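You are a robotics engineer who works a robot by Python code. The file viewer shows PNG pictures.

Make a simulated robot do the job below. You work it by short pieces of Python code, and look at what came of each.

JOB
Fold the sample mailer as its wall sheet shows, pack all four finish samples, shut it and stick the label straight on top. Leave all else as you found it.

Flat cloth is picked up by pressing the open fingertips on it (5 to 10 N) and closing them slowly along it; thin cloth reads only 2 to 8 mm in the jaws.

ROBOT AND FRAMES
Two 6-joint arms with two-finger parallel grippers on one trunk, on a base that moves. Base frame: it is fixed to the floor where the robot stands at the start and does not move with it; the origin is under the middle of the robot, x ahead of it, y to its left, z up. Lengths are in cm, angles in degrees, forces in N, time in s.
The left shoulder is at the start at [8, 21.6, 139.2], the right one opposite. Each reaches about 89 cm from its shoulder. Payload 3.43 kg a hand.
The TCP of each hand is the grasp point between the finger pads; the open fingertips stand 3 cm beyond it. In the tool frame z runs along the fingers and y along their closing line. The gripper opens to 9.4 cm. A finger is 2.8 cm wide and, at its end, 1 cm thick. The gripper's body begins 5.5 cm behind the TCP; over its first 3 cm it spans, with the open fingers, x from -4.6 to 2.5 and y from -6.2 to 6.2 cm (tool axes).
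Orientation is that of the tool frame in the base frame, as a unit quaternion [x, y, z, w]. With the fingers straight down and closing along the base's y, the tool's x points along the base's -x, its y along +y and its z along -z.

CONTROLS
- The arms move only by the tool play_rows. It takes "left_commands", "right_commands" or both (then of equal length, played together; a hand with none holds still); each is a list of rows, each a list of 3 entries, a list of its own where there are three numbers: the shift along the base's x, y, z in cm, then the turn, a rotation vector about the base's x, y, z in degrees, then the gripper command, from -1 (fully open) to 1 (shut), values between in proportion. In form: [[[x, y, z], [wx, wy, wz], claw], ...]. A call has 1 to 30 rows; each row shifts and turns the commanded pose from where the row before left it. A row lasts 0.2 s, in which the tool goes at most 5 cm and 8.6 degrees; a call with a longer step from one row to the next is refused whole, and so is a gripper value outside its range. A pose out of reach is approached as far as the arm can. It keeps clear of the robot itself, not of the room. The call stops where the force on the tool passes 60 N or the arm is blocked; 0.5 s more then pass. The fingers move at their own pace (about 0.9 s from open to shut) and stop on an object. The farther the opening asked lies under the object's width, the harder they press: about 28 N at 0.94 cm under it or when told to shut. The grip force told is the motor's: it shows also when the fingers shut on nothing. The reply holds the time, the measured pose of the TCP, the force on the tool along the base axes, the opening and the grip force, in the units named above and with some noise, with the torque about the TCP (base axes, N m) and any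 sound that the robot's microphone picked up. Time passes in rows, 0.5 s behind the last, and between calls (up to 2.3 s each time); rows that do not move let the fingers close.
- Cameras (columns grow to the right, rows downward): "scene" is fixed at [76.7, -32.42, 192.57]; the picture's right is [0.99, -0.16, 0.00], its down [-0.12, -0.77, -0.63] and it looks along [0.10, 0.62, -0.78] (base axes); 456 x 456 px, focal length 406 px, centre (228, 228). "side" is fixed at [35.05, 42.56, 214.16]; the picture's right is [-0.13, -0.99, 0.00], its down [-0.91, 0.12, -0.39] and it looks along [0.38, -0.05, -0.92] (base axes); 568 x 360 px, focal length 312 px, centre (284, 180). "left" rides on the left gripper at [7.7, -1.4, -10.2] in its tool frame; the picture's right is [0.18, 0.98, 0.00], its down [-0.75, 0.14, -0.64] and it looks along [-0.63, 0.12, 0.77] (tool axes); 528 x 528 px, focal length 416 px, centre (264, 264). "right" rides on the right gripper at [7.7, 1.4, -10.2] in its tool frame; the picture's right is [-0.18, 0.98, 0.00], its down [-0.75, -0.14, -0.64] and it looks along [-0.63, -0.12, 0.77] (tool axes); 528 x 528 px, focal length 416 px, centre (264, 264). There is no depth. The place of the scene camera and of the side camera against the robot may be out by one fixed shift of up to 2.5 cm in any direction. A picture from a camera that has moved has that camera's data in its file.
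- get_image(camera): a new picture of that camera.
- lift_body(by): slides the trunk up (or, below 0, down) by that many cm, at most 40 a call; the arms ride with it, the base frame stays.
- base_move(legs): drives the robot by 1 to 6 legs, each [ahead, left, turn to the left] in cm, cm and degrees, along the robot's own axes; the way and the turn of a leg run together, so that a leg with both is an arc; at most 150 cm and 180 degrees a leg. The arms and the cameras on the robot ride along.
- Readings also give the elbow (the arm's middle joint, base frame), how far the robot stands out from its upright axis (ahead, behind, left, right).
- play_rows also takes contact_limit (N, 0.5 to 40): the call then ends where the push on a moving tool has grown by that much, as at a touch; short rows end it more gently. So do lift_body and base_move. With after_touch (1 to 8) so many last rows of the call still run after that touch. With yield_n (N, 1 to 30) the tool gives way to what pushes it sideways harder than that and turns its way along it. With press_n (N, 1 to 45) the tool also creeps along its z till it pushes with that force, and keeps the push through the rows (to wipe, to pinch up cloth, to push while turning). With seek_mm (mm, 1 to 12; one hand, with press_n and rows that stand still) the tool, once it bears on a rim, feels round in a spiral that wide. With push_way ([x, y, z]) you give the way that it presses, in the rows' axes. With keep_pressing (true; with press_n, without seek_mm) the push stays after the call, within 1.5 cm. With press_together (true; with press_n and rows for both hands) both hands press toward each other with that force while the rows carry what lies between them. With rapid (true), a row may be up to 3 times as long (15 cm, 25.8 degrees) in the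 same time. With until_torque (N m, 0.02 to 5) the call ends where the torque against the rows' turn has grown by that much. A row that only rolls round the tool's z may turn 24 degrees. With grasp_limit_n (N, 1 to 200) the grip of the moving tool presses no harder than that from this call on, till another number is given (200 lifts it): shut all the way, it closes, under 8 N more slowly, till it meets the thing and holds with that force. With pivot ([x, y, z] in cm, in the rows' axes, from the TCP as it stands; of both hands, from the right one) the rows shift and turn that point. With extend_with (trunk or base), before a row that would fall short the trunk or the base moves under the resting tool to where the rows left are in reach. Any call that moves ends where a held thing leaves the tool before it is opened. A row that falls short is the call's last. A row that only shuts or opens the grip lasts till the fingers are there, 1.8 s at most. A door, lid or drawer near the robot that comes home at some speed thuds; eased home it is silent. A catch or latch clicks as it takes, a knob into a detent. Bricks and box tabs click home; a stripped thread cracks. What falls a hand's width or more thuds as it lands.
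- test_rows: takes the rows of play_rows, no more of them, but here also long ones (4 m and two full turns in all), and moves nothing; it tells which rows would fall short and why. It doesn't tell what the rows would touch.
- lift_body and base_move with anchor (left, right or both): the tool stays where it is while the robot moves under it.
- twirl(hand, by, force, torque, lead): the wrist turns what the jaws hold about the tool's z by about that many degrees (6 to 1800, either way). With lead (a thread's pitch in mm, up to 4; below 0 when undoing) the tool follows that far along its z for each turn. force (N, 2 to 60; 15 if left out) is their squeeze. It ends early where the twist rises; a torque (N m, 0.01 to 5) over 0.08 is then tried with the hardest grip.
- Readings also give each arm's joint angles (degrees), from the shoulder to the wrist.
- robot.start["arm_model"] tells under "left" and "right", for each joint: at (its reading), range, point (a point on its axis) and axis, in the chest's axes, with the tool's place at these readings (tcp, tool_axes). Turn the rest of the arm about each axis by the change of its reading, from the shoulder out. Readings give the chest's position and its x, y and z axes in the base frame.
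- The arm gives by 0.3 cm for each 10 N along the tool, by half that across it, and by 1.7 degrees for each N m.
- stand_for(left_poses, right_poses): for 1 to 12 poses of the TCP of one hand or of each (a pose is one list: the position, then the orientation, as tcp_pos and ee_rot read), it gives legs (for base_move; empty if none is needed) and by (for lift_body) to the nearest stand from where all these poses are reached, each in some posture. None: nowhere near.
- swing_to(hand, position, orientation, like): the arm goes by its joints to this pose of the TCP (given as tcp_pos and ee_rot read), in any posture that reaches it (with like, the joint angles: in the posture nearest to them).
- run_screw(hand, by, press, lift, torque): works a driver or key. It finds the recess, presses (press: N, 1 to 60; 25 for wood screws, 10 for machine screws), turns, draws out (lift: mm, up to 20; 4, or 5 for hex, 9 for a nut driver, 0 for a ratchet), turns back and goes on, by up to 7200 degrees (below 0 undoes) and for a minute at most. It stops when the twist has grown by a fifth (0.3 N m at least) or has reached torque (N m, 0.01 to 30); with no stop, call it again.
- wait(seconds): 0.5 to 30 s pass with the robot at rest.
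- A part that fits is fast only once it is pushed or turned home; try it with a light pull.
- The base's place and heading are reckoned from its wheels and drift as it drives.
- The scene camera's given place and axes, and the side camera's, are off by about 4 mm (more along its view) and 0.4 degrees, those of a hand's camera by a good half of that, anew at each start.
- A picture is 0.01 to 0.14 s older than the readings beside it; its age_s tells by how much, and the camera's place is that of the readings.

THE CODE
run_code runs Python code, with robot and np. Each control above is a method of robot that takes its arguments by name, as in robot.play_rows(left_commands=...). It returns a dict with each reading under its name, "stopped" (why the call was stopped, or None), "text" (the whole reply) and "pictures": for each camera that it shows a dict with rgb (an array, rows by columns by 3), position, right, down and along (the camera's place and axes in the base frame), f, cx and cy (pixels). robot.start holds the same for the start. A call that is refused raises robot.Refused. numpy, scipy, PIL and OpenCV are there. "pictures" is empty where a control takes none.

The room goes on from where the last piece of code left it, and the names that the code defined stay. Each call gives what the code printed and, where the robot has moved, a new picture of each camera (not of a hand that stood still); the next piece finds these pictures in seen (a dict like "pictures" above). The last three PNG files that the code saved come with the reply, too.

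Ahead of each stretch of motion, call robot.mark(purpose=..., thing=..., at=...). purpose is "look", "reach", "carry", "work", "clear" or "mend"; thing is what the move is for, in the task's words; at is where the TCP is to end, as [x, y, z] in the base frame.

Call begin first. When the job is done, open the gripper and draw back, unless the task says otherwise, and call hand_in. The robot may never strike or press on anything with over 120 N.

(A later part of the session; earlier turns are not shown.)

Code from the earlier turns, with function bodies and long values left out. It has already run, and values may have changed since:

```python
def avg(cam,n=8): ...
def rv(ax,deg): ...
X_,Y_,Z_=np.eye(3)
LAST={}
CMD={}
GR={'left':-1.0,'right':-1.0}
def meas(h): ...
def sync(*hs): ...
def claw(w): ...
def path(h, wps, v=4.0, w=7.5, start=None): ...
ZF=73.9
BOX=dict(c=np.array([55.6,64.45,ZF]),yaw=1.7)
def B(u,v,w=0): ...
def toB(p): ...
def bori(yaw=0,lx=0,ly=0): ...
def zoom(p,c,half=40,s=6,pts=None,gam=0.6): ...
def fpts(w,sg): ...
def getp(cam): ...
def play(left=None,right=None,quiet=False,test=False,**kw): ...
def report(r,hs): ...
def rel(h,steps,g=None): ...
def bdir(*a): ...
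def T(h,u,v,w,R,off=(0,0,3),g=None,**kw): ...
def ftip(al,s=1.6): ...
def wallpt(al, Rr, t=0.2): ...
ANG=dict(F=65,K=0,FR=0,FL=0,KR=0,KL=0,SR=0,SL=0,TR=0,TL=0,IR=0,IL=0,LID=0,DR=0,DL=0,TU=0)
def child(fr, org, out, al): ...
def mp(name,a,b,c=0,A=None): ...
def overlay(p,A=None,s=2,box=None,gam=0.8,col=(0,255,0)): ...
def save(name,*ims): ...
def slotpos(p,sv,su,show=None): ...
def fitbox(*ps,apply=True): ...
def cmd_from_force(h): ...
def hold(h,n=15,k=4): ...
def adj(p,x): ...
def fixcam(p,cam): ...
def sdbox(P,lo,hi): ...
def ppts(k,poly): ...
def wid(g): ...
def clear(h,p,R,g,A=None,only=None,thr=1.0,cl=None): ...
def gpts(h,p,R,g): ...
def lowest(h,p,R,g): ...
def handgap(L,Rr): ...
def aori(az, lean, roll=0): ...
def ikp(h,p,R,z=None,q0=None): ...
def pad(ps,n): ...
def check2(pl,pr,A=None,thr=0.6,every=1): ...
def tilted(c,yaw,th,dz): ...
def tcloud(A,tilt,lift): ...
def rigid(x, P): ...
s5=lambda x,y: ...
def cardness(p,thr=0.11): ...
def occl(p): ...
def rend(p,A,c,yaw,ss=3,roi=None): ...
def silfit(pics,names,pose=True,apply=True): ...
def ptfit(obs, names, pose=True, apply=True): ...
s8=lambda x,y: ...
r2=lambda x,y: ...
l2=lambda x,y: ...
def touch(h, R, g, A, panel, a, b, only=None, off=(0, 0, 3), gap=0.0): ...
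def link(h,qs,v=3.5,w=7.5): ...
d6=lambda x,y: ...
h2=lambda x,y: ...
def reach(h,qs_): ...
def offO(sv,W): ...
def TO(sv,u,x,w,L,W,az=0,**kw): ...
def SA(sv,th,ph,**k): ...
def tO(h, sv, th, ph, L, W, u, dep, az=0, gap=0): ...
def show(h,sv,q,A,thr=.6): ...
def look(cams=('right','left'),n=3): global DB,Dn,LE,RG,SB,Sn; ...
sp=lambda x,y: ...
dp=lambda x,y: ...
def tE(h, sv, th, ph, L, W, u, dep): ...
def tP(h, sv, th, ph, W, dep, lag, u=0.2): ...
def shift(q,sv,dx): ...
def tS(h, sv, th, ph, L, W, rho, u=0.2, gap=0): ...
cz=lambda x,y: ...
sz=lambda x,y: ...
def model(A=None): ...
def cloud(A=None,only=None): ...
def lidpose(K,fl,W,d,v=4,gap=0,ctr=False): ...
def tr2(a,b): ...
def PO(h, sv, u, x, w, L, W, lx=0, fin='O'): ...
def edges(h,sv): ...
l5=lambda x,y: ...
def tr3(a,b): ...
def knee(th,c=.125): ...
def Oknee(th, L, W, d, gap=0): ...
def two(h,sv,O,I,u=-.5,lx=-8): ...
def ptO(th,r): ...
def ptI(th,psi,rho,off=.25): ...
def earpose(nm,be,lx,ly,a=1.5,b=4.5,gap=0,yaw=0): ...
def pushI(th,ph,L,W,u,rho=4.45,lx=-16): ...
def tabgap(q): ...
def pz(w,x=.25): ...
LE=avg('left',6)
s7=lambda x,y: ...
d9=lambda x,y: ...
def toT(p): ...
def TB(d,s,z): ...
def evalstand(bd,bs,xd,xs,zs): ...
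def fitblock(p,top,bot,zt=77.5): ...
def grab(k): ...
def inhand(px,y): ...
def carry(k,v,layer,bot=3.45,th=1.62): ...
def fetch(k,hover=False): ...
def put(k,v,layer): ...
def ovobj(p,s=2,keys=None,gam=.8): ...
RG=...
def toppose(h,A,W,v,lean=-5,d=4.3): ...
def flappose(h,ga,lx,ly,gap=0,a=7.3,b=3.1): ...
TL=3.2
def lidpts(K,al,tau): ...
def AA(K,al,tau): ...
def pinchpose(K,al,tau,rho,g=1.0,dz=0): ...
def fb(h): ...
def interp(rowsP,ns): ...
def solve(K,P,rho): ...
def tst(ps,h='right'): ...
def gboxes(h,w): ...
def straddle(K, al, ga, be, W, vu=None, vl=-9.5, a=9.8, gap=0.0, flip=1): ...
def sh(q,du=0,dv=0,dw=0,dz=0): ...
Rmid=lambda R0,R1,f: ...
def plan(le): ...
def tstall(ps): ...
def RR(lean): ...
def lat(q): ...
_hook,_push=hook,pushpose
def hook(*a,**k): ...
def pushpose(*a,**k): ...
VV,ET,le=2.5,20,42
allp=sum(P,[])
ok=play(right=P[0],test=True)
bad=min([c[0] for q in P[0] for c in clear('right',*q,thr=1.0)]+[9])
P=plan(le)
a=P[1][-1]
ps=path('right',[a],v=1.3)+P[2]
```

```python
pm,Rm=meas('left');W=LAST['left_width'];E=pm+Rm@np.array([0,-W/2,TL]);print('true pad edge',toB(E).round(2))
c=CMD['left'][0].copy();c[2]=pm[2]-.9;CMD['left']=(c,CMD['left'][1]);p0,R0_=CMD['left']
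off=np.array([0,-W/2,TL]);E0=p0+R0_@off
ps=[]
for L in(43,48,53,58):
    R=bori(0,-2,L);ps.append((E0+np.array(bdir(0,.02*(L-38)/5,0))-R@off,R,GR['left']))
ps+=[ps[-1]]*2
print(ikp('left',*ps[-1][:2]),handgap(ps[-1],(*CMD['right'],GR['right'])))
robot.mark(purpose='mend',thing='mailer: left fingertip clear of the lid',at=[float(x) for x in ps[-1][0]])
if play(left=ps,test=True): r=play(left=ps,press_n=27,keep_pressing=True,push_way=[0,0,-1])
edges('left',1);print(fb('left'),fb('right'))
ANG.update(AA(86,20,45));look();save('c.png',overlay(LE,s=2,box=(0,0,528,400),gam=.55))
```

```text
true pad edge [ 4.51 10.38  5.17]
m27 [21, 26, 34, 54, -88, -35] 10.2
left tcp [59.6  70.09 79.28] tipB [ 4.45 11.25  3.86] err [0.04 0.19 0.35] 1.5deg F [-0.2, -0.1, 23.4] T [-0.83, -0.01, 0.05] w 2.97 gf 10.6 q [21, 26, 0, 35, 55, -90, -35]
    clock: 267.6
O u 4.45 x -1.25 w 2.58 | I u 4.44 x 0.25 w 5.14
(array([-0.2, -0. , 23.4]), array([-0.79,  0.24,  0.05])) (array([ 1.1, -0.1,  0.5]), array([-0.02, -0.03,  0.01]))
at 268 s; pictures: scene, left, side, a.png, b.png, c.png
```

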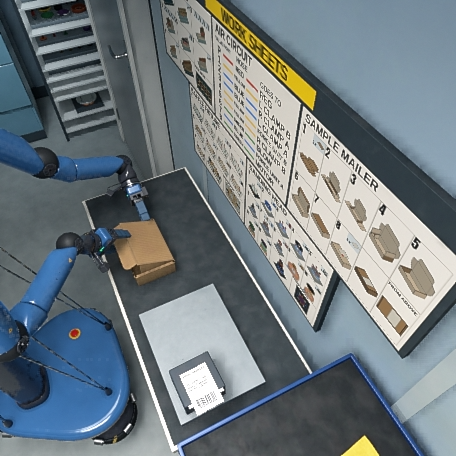

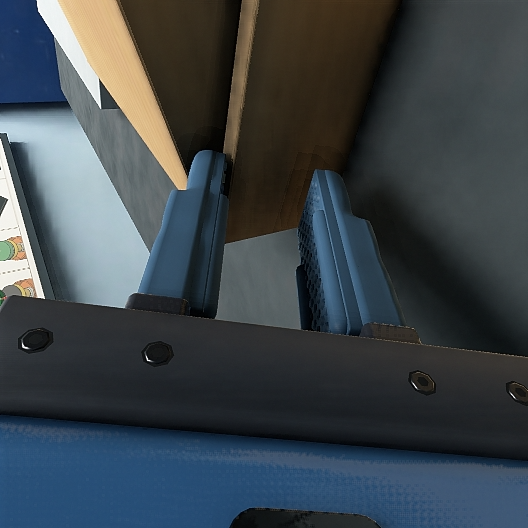

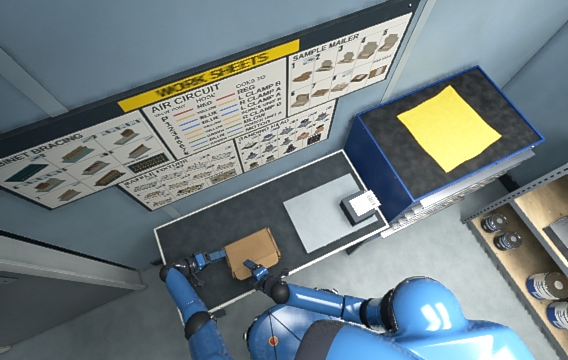

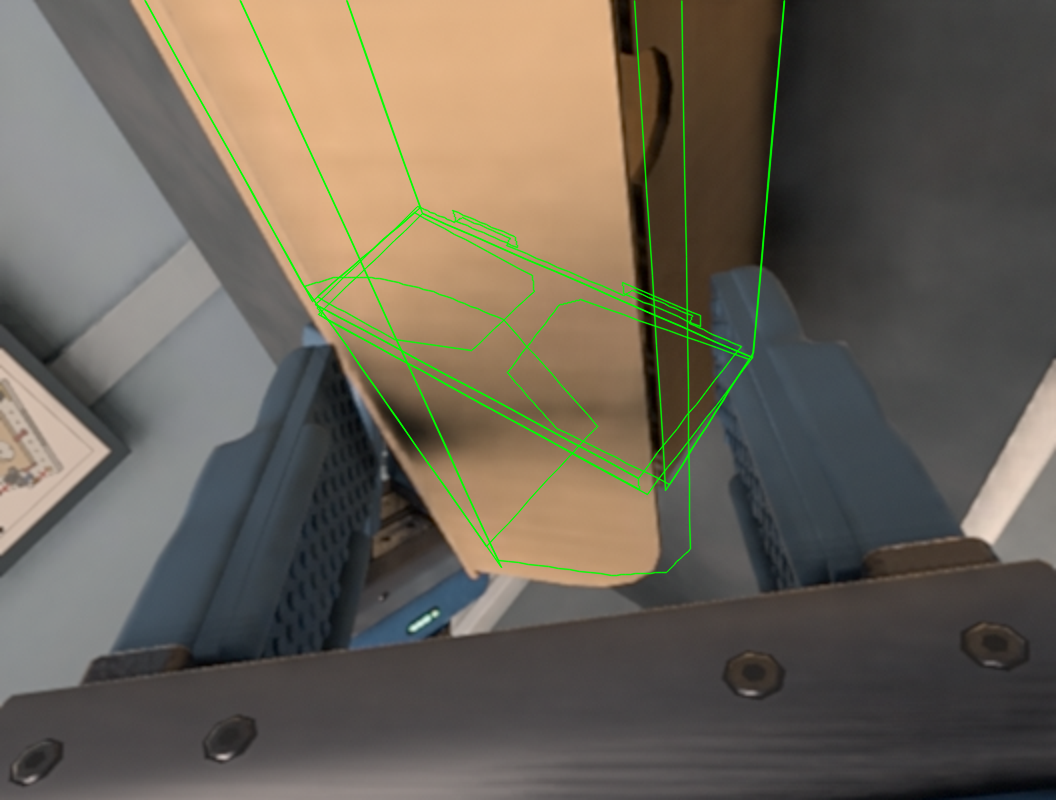

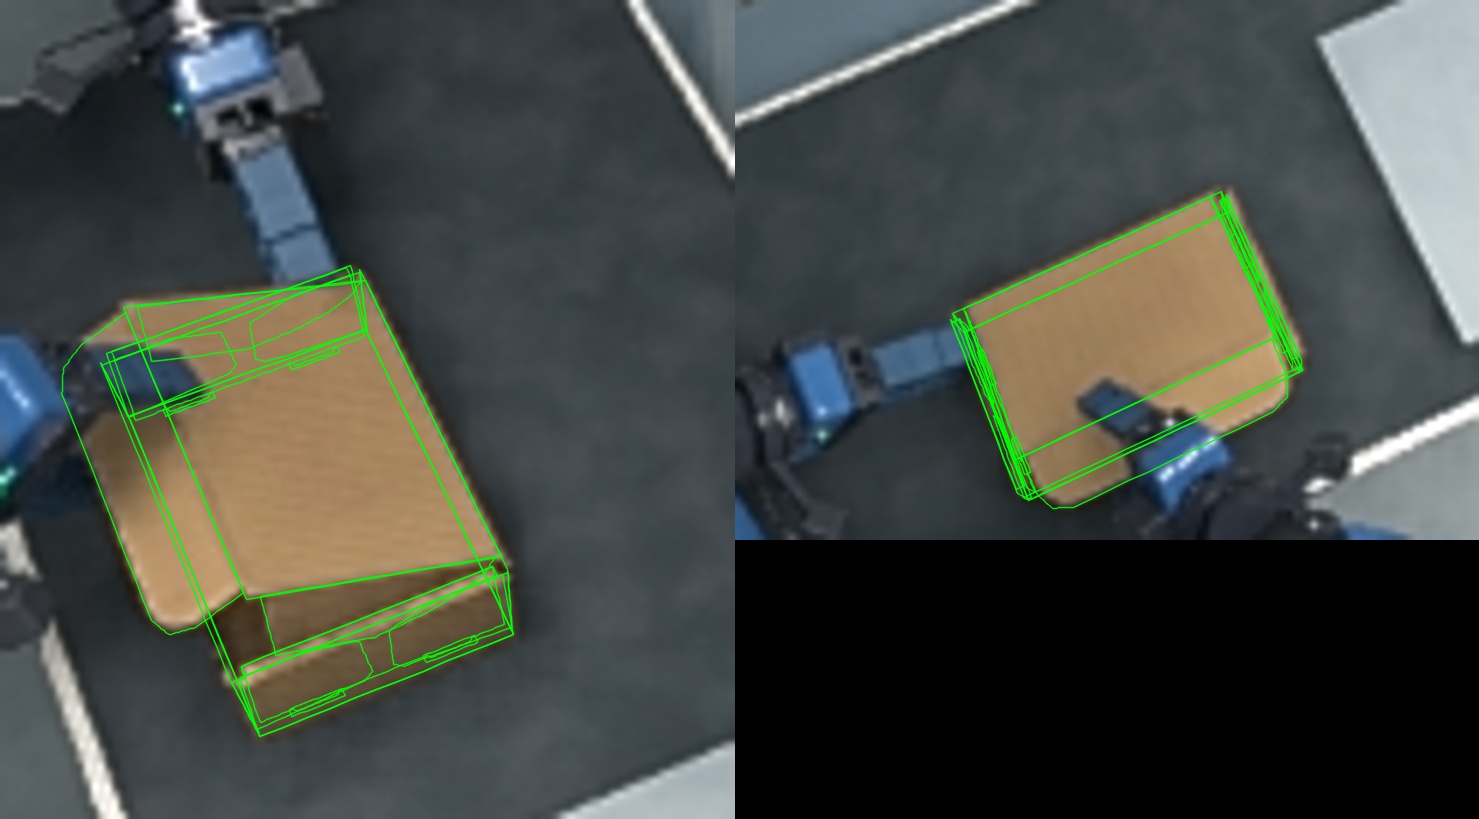

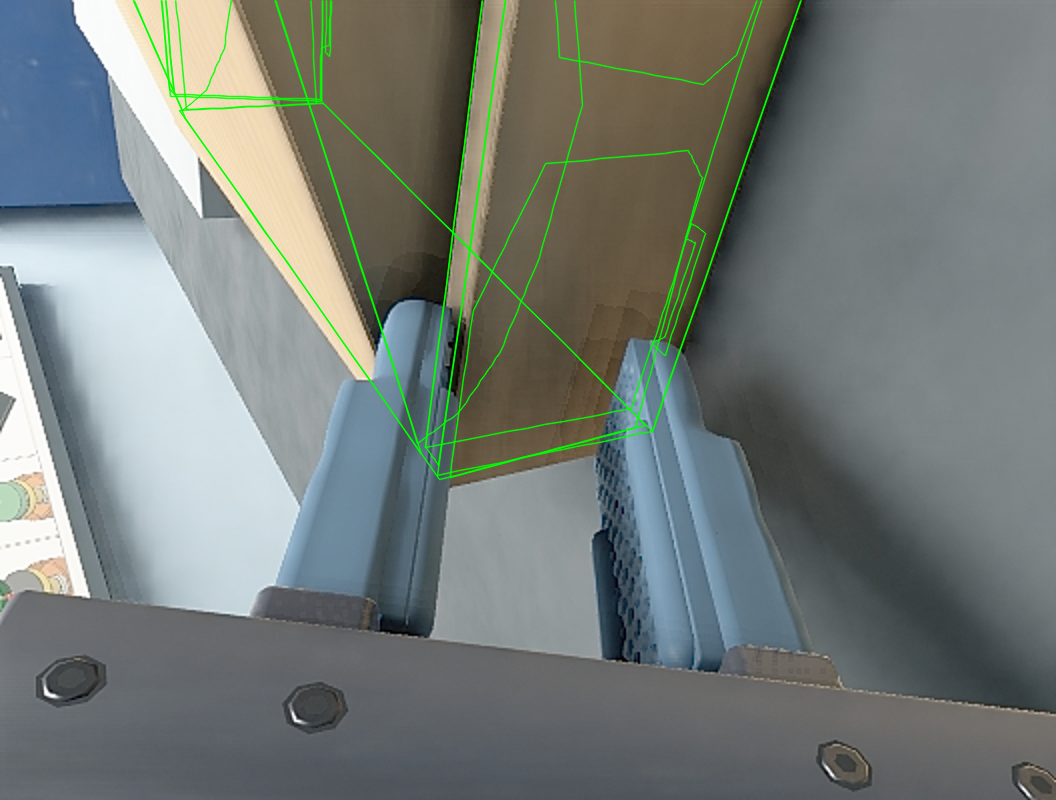

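```python
piv=B(4.4,10.5);dy=1.0
BOX0=dict(c=BOX['c'].copy(),yaw=BOX['yaw'])
BOX['c']=piv+rv(Z_,dy)@(BOX['c']-piv);BOX['c'][2]=ZF;BOX['yaw']+=dy
ANG.update(AA(86,22,44))
RG=avg('right',6);Sn=avg('scene',8);Dn=avg('side',8)
save('a.png',overlay(RG,s=3,box=(60,0,420,320),gam=.55));save('b.png',overlay(Sn,s=8,box=SB,gam=1),overlay(Dn,s=7,box=DB,gam=1));save('c.png',overlay(RG,False,s=3,box=(60,0,420,320),gam=.45))
```

```text
at 268 s; pictures: a.png, b.png, c.png
```

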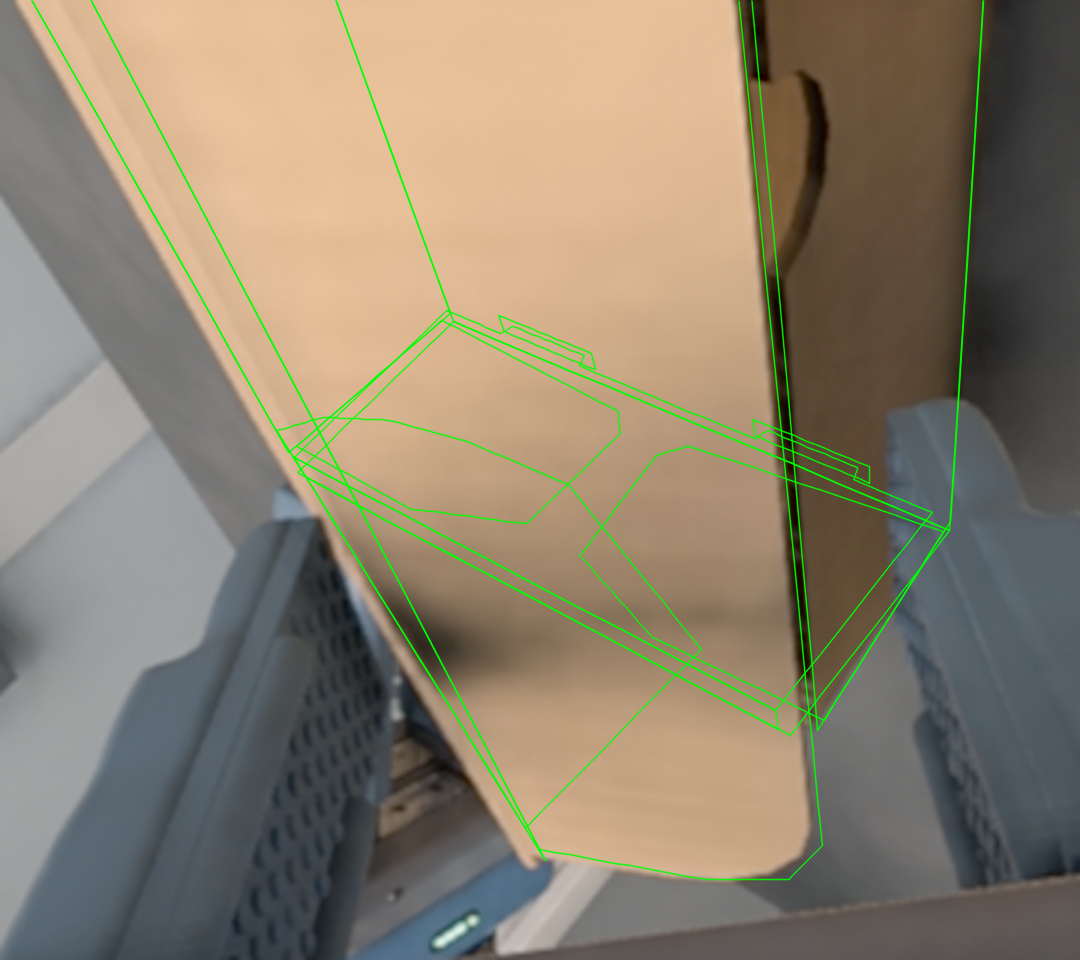

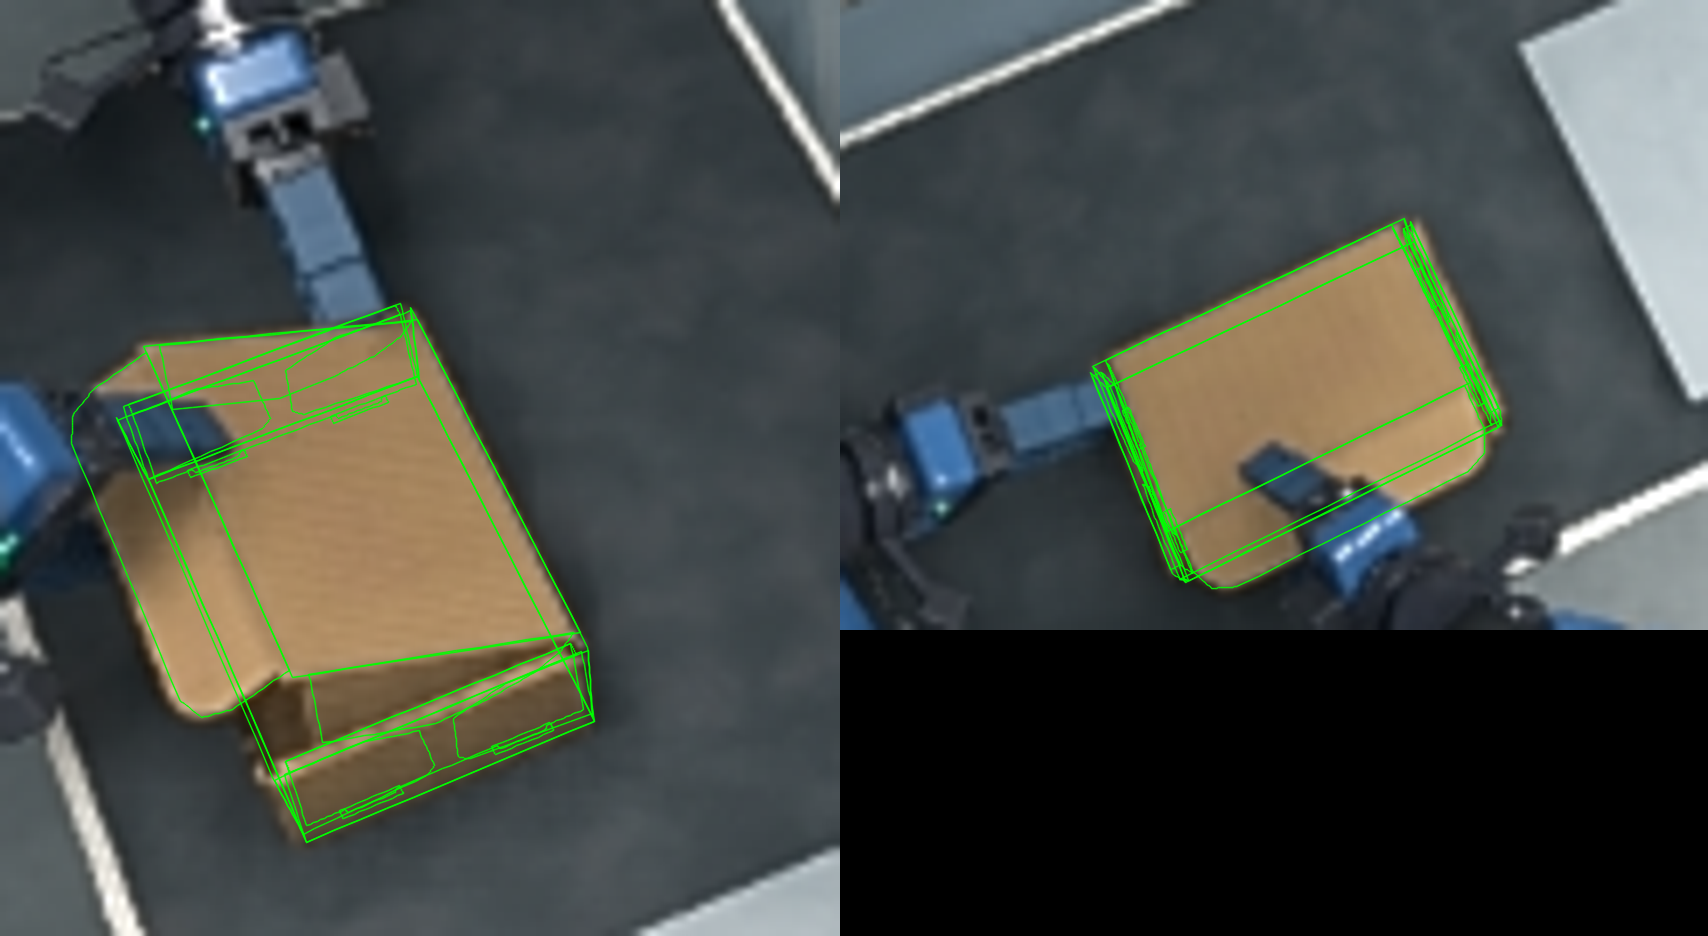

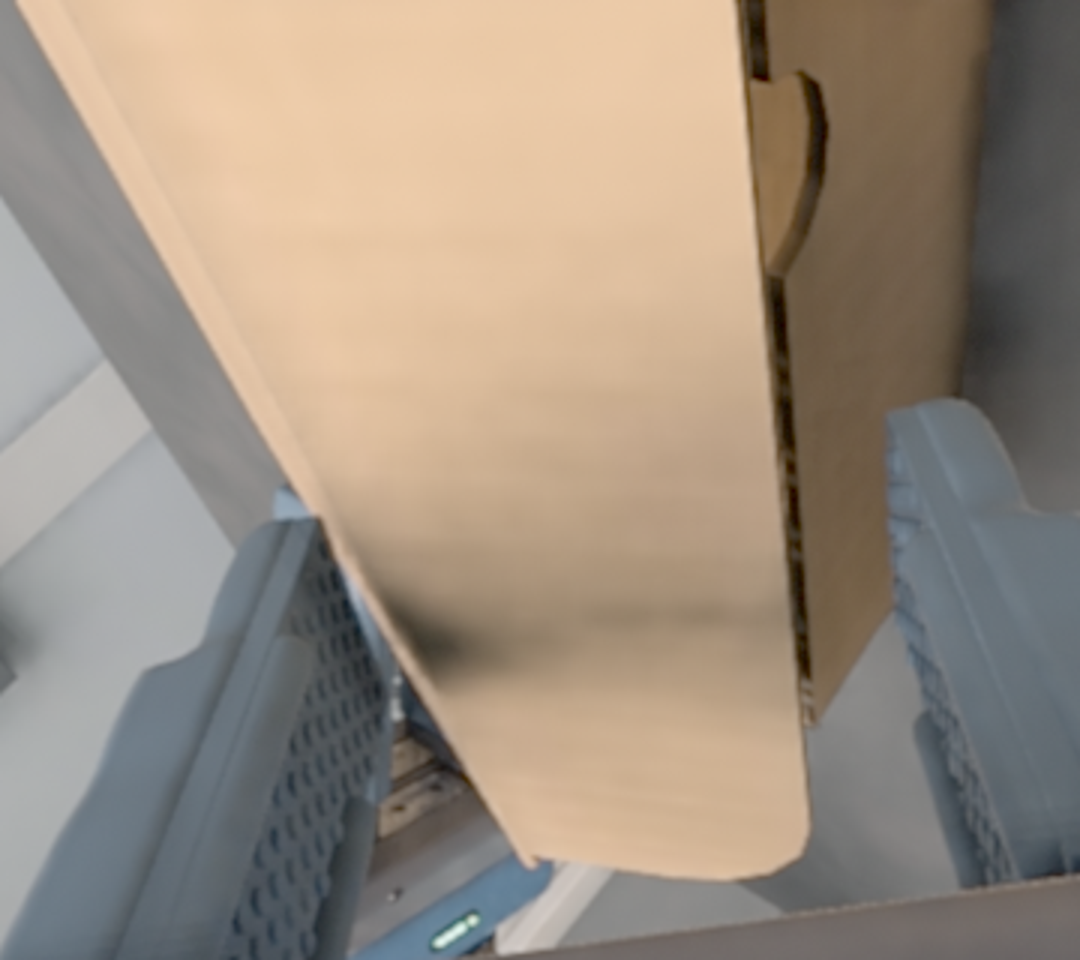

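```python
sync('right');GR['right']=claw(6.5)
h1=hook(86,27.5,46,le,5.8,depth=1.3);q2=pushpose(86,30,47,3.4,le,4.5,gap=.05)
qm=pushpose(86,31,47,1.2,le,5.4,gap=.15)
ps=path('right',[h1,qm,q2],v=1.0)
for q in ps: print(toB(q[0]+q[1]@[1.15,-wid(q[2])/2,TL]).round(1),toB(q[0]+q[1]@[1.15,wid(q[2])/2,TL]).round(1))
robot.mark(purpose='reach',thing='mailer: tuck flap, outer face',at=[float(x) for x in q2[0]])
if play(right=ps,test=True): r=play(right=ps,contact_limit=7)
print(fb('left'),fb('right'));edges('left',1)
ANG.update(AA(86,30,47));look();save('c.png',overlay(RG,False,s=2,box=(0,0,528,400),gam=.55))
```

```text
[-3.7  2.5 10.5] [-8.3  2.5  6.3]
[-3.7  2.5 11.4] [-8.2  2.5  7.4]
[-3.8  2.5 12.3] [-8.1  2.5  8.4]
[-4.5  2.5 11.9] [-8.7  2.5  8.2]
[-5.3  2.5 11.5] [-9.3  2.5  7.9]
[-6.4  2.5 11.1] [-10.1   2.5   7.7]
[-7.5  2.5 10.6] [-10.8   2.5   7.6]
right tcp [48.14 54.32 85.59] tipB [-9.64  3.62  9.59] err [-0.14  0.08  0.08] 0.4deg F [-0.5, 0.5, 0.7] T [0.01, -0.01, -0.02] w 4.47 gf 0.6 q [-58, -13, 0, 104, -26, -52, -32]
    clock: 270.6
(array([-0.9, -1.2, 26.1]), array([-0.86,  0.26, -0.04])) (array([-0.3,  0.6,  0.7]), array([ 0.01, -0.01, -0.02]))
O u 4.48 x -1.22 w 2.54 | I u 4.45 x 0.29 w 5.13
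at 271 s; pictures: scene, right, side, a.png, b.png, c.png
```

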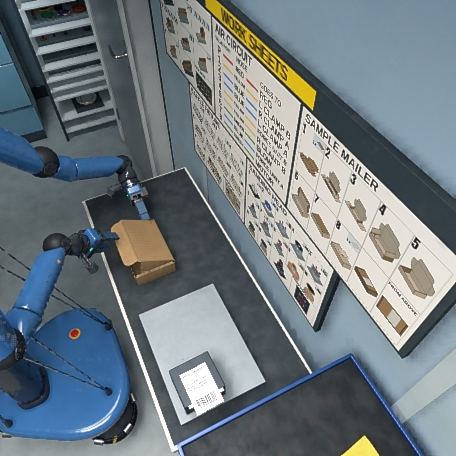

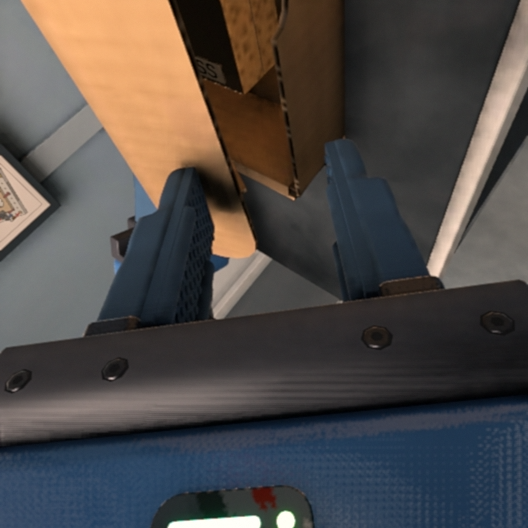

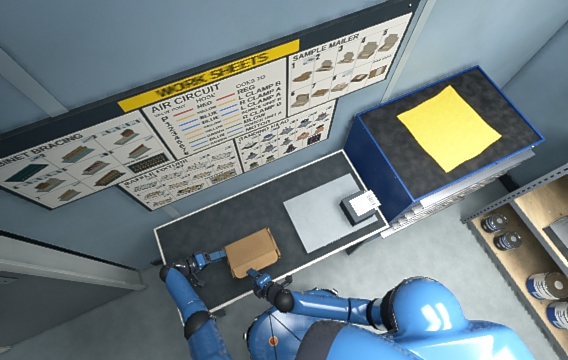

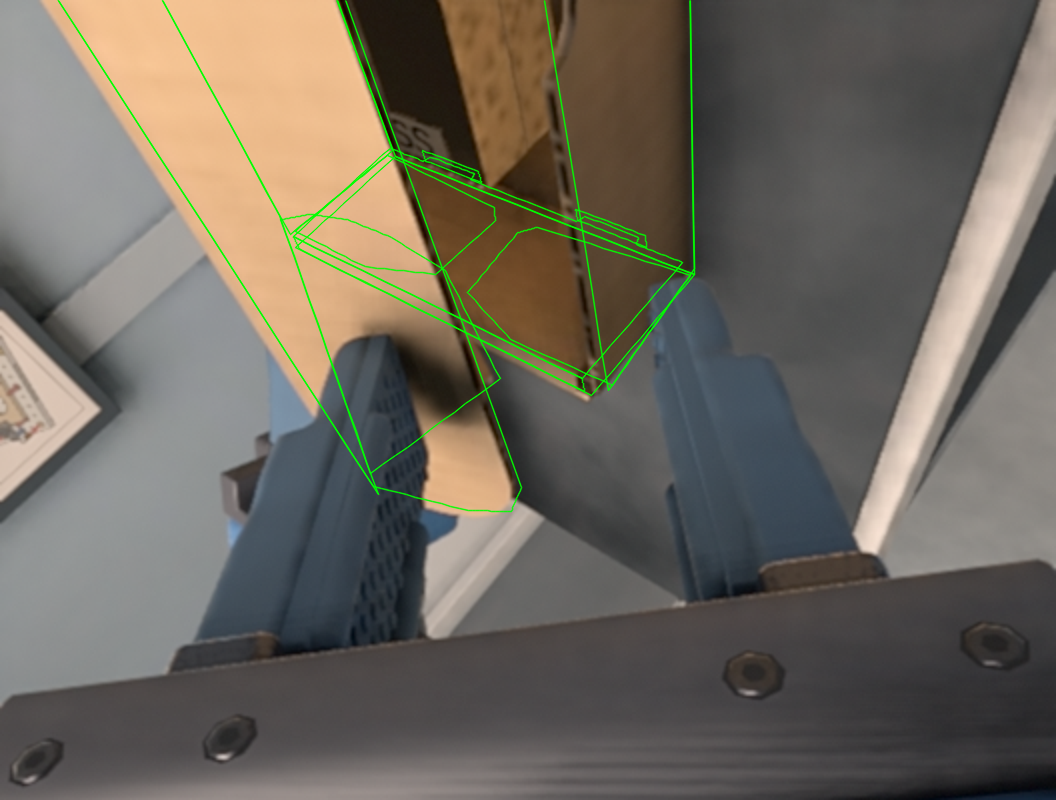

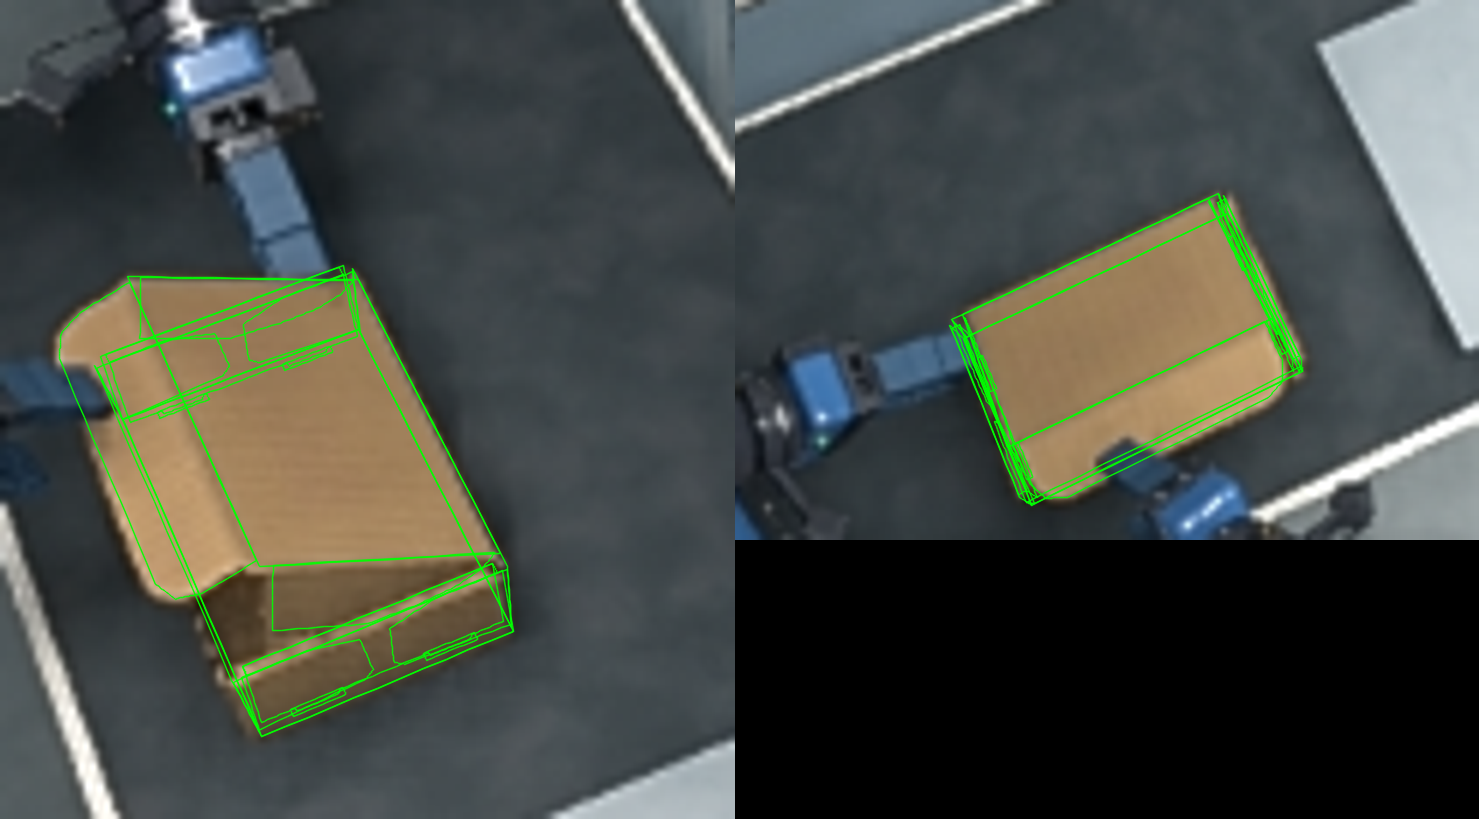

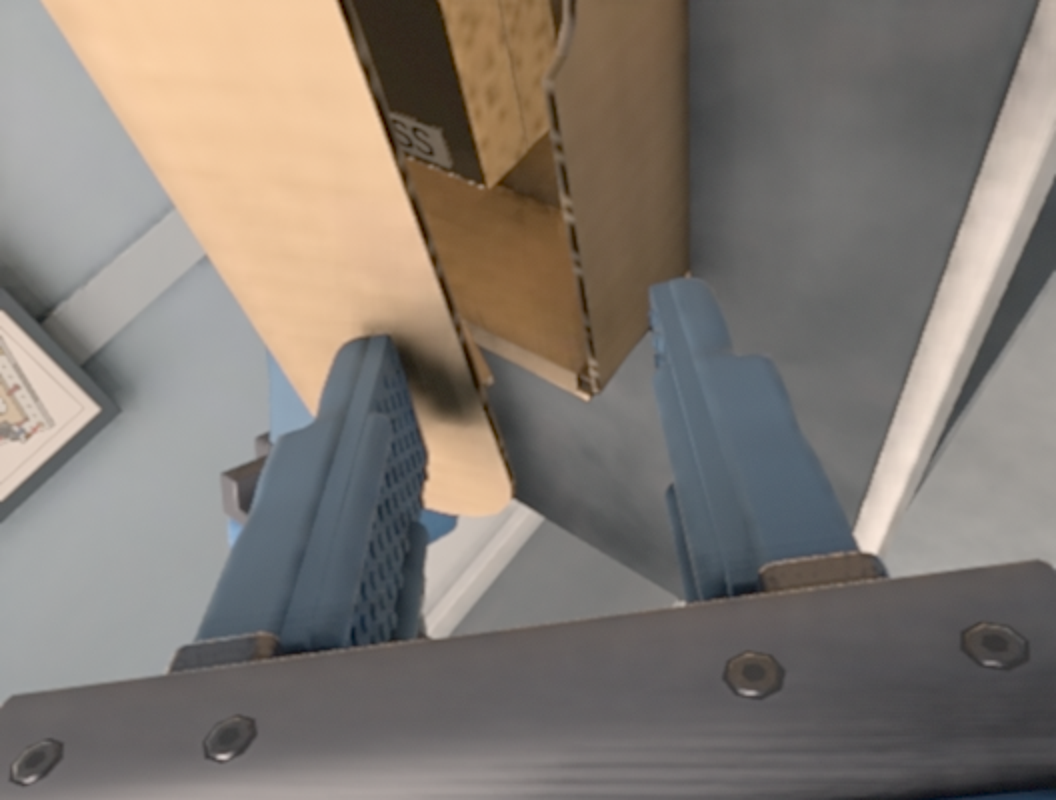

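```python
S=interp([(86,30,48),(86,28.5,70),(86,26.5,88),(86,24.5,99)],[2,2,2])
ps=[pushpose(K,al,tau,3.4,le,4.5) for K,al,tau in S]
robot.mark(purpose='work',thing='mailer: tuck the flap in behind the front wall',at=[float(x) for x in ps[-1][0]])
if play(right=ps,test=True): r=play(right=ps,contact_limit=13)
print(fb('left'),fb('right'));edges('left',1)
ANG.update(AA(86,24.5,96));look();save('c.png',overlay(RG,False,s=2,box=(0,0,528,400),gam=.55))
```

```text
right tcp [49.26 54.65 82.19] tipB [-8.47  3.57  6.19] err [-0.32 -0.03 -0.01] 0.3deg F [-5.3, -2.1, 2.0] T [-0.01, -0.09, -0.04] w 4.43 gf 0.1 q [-56, -11, 0, 97, -26, -46, -31]
    clock: 272.6
(array([-0. , -1.6, 26.4]), array([-0.89,  0.27, -0.02])) (array([-5.7, -0.3,  2. ]), array([-0.04, -0.08, -0.04]))
O u 4.48 x -1.26 w 2.53 | I u 4.46 x 0.26 w 5.14
at 273 s; pictures: scene, right, side, a.png, b.png, c.png
```

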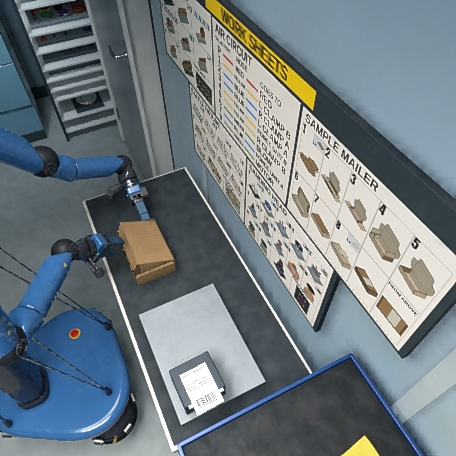

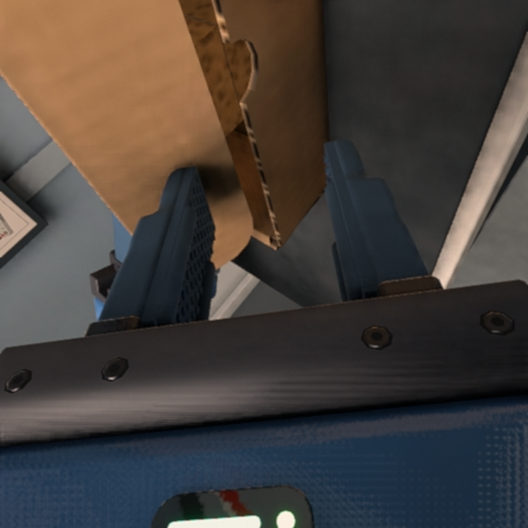

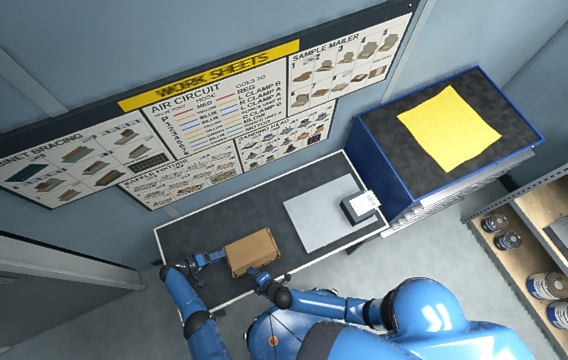

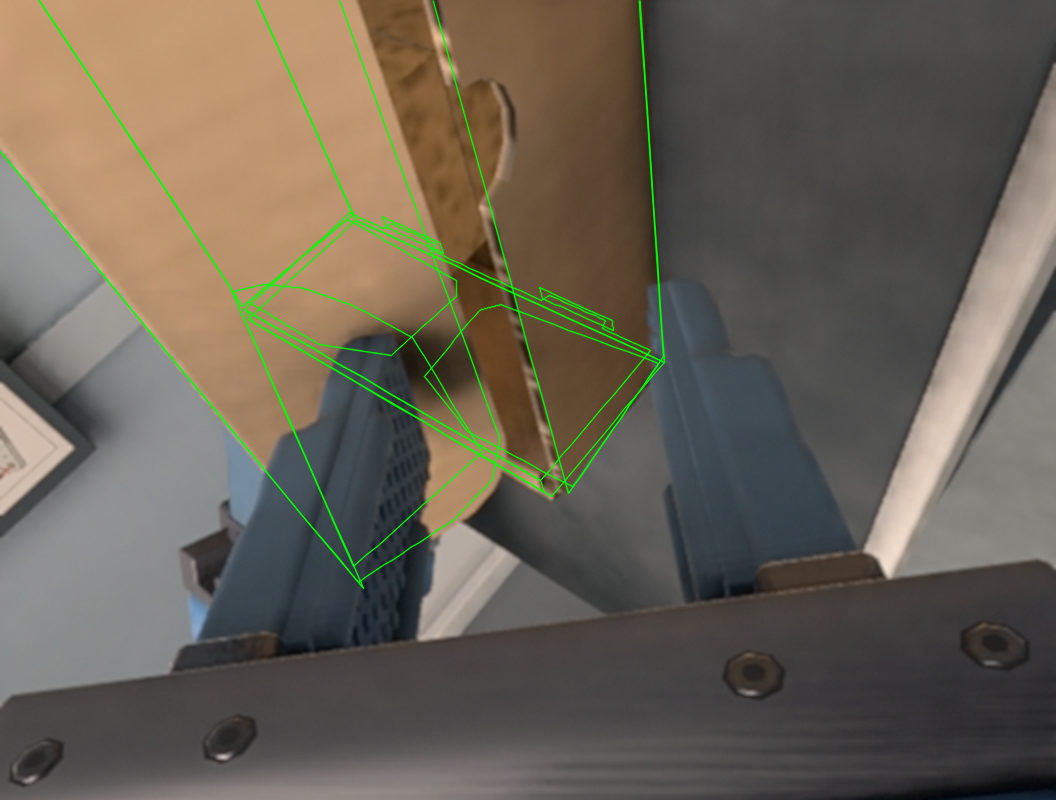

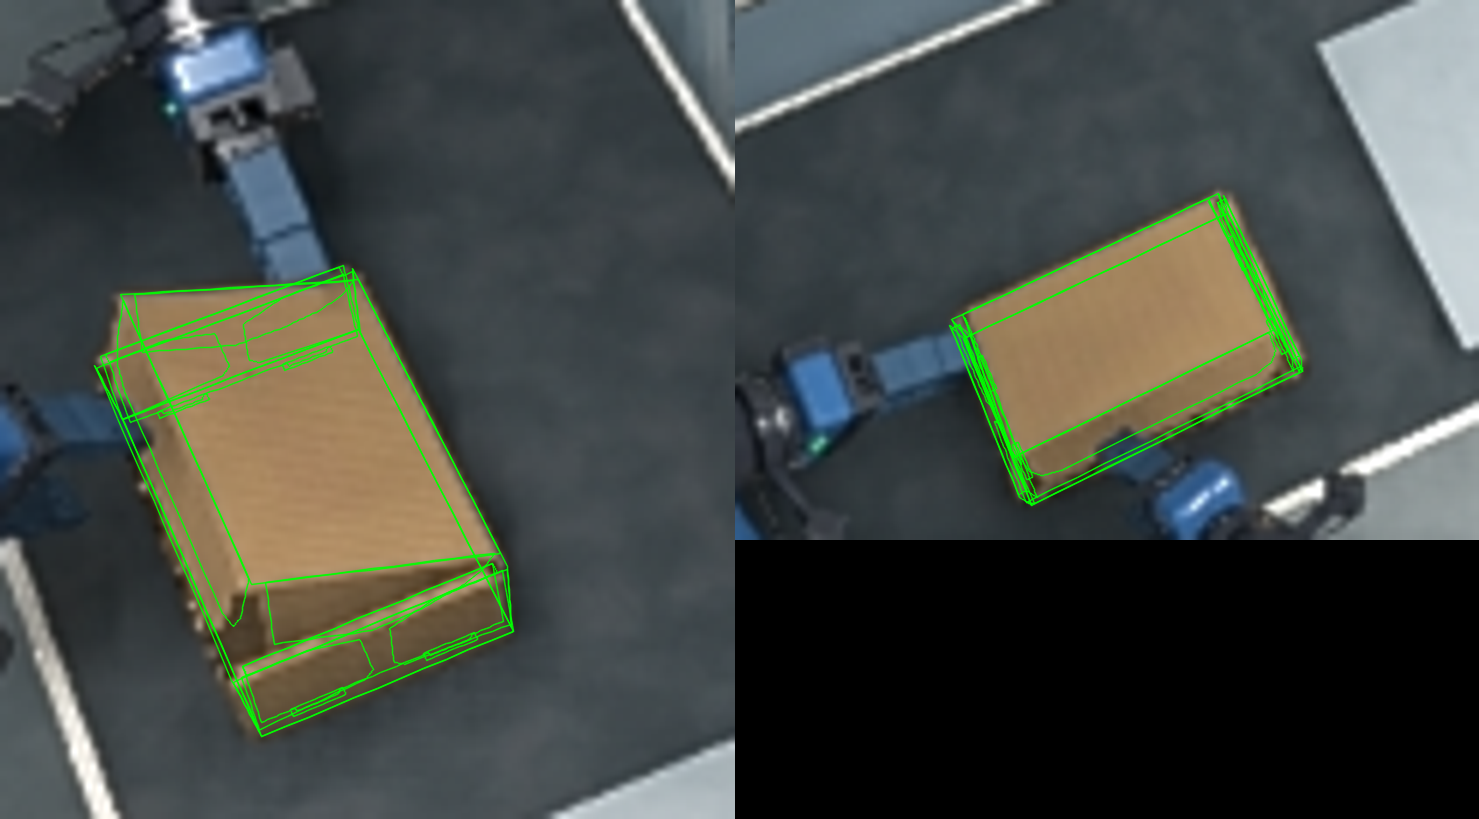

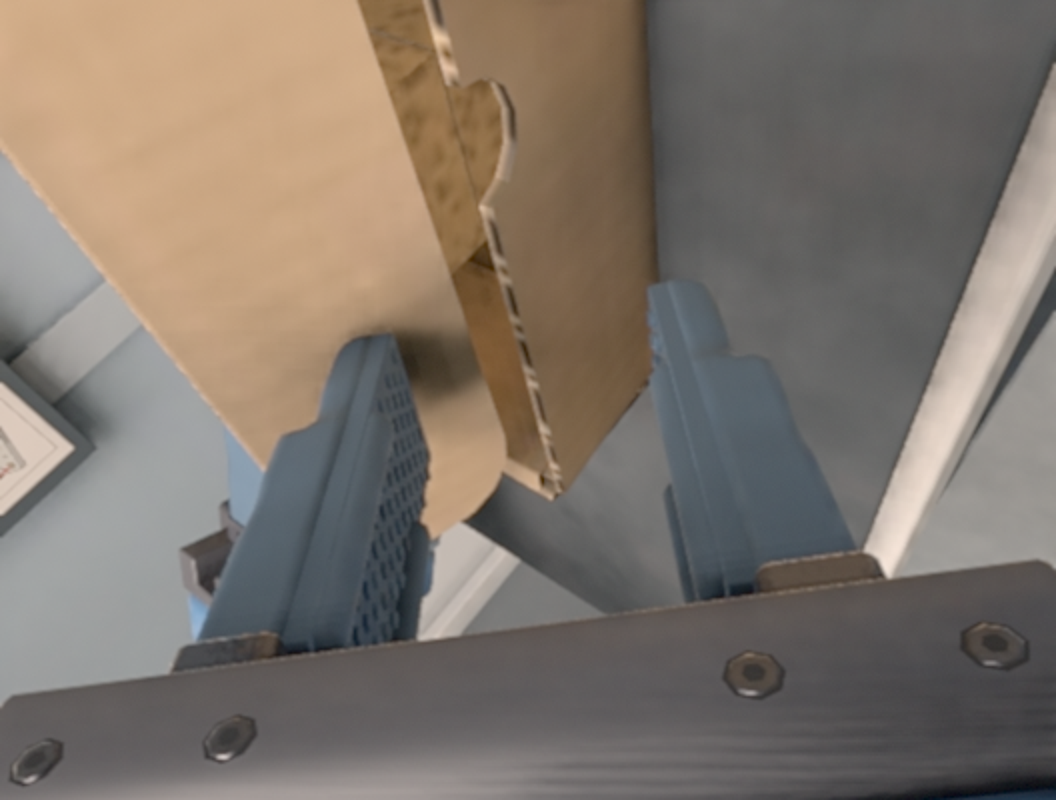

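```python
S=interp([(86,24.5,99),(86,22.5,103),(86,19.5,102),(86,15,97)],[1,2,3])
ps=[pushpose(K,al,tau,3.4,le,4.5) for K,al,tau in S]
for q in ps: print(toB(q[0]+q[1]@[1.15,-wid(q[2])/2,TL]).round(2),end=' ')
if play(right=ps,test=True): r=play(right=ps,contact_limit=7)
print(fb('left'),fb('right'));edges('left',1)
ANG.update(AA(86,15,93));look();save('c.png',overlay(RG,False,s=2,box=(0,0,528,400),gam=.55))
```

```text
[-6.03  2.5   6.8 ] [-6.11  2.5   6.48] [-6.18  2.5   6.16] [-6.3   2.5   5.84] [-6.4   2.5   5.52] [-6.5  2.5  5.2] right tcp [48.94 54.67 80.08] tipB [-8.77  3.68  4.08] err [-0.26  0.12 -0.04] 0.6deg F [-4.0, -1.2, 1.2] T [0.01, -0.05, -0.05] w 4.43 gf 0.1 q [-56, -11, 0, 92, -29, -43, -28]
    clock: 274.2
(array([ 0.4, -1.9, 26.2]), array([-0.9 ,  0.27,  0.05])) (array([-4.2,  0.2,  1.2]), array([-0.01, -0.05, -0.05]))
O u 4.49 x -1.28 w 2.52 | I u 4.46 x 0.25 w 5.14
at 274 s; pictures: scene, right, side, a.png, b.png, c.png
```

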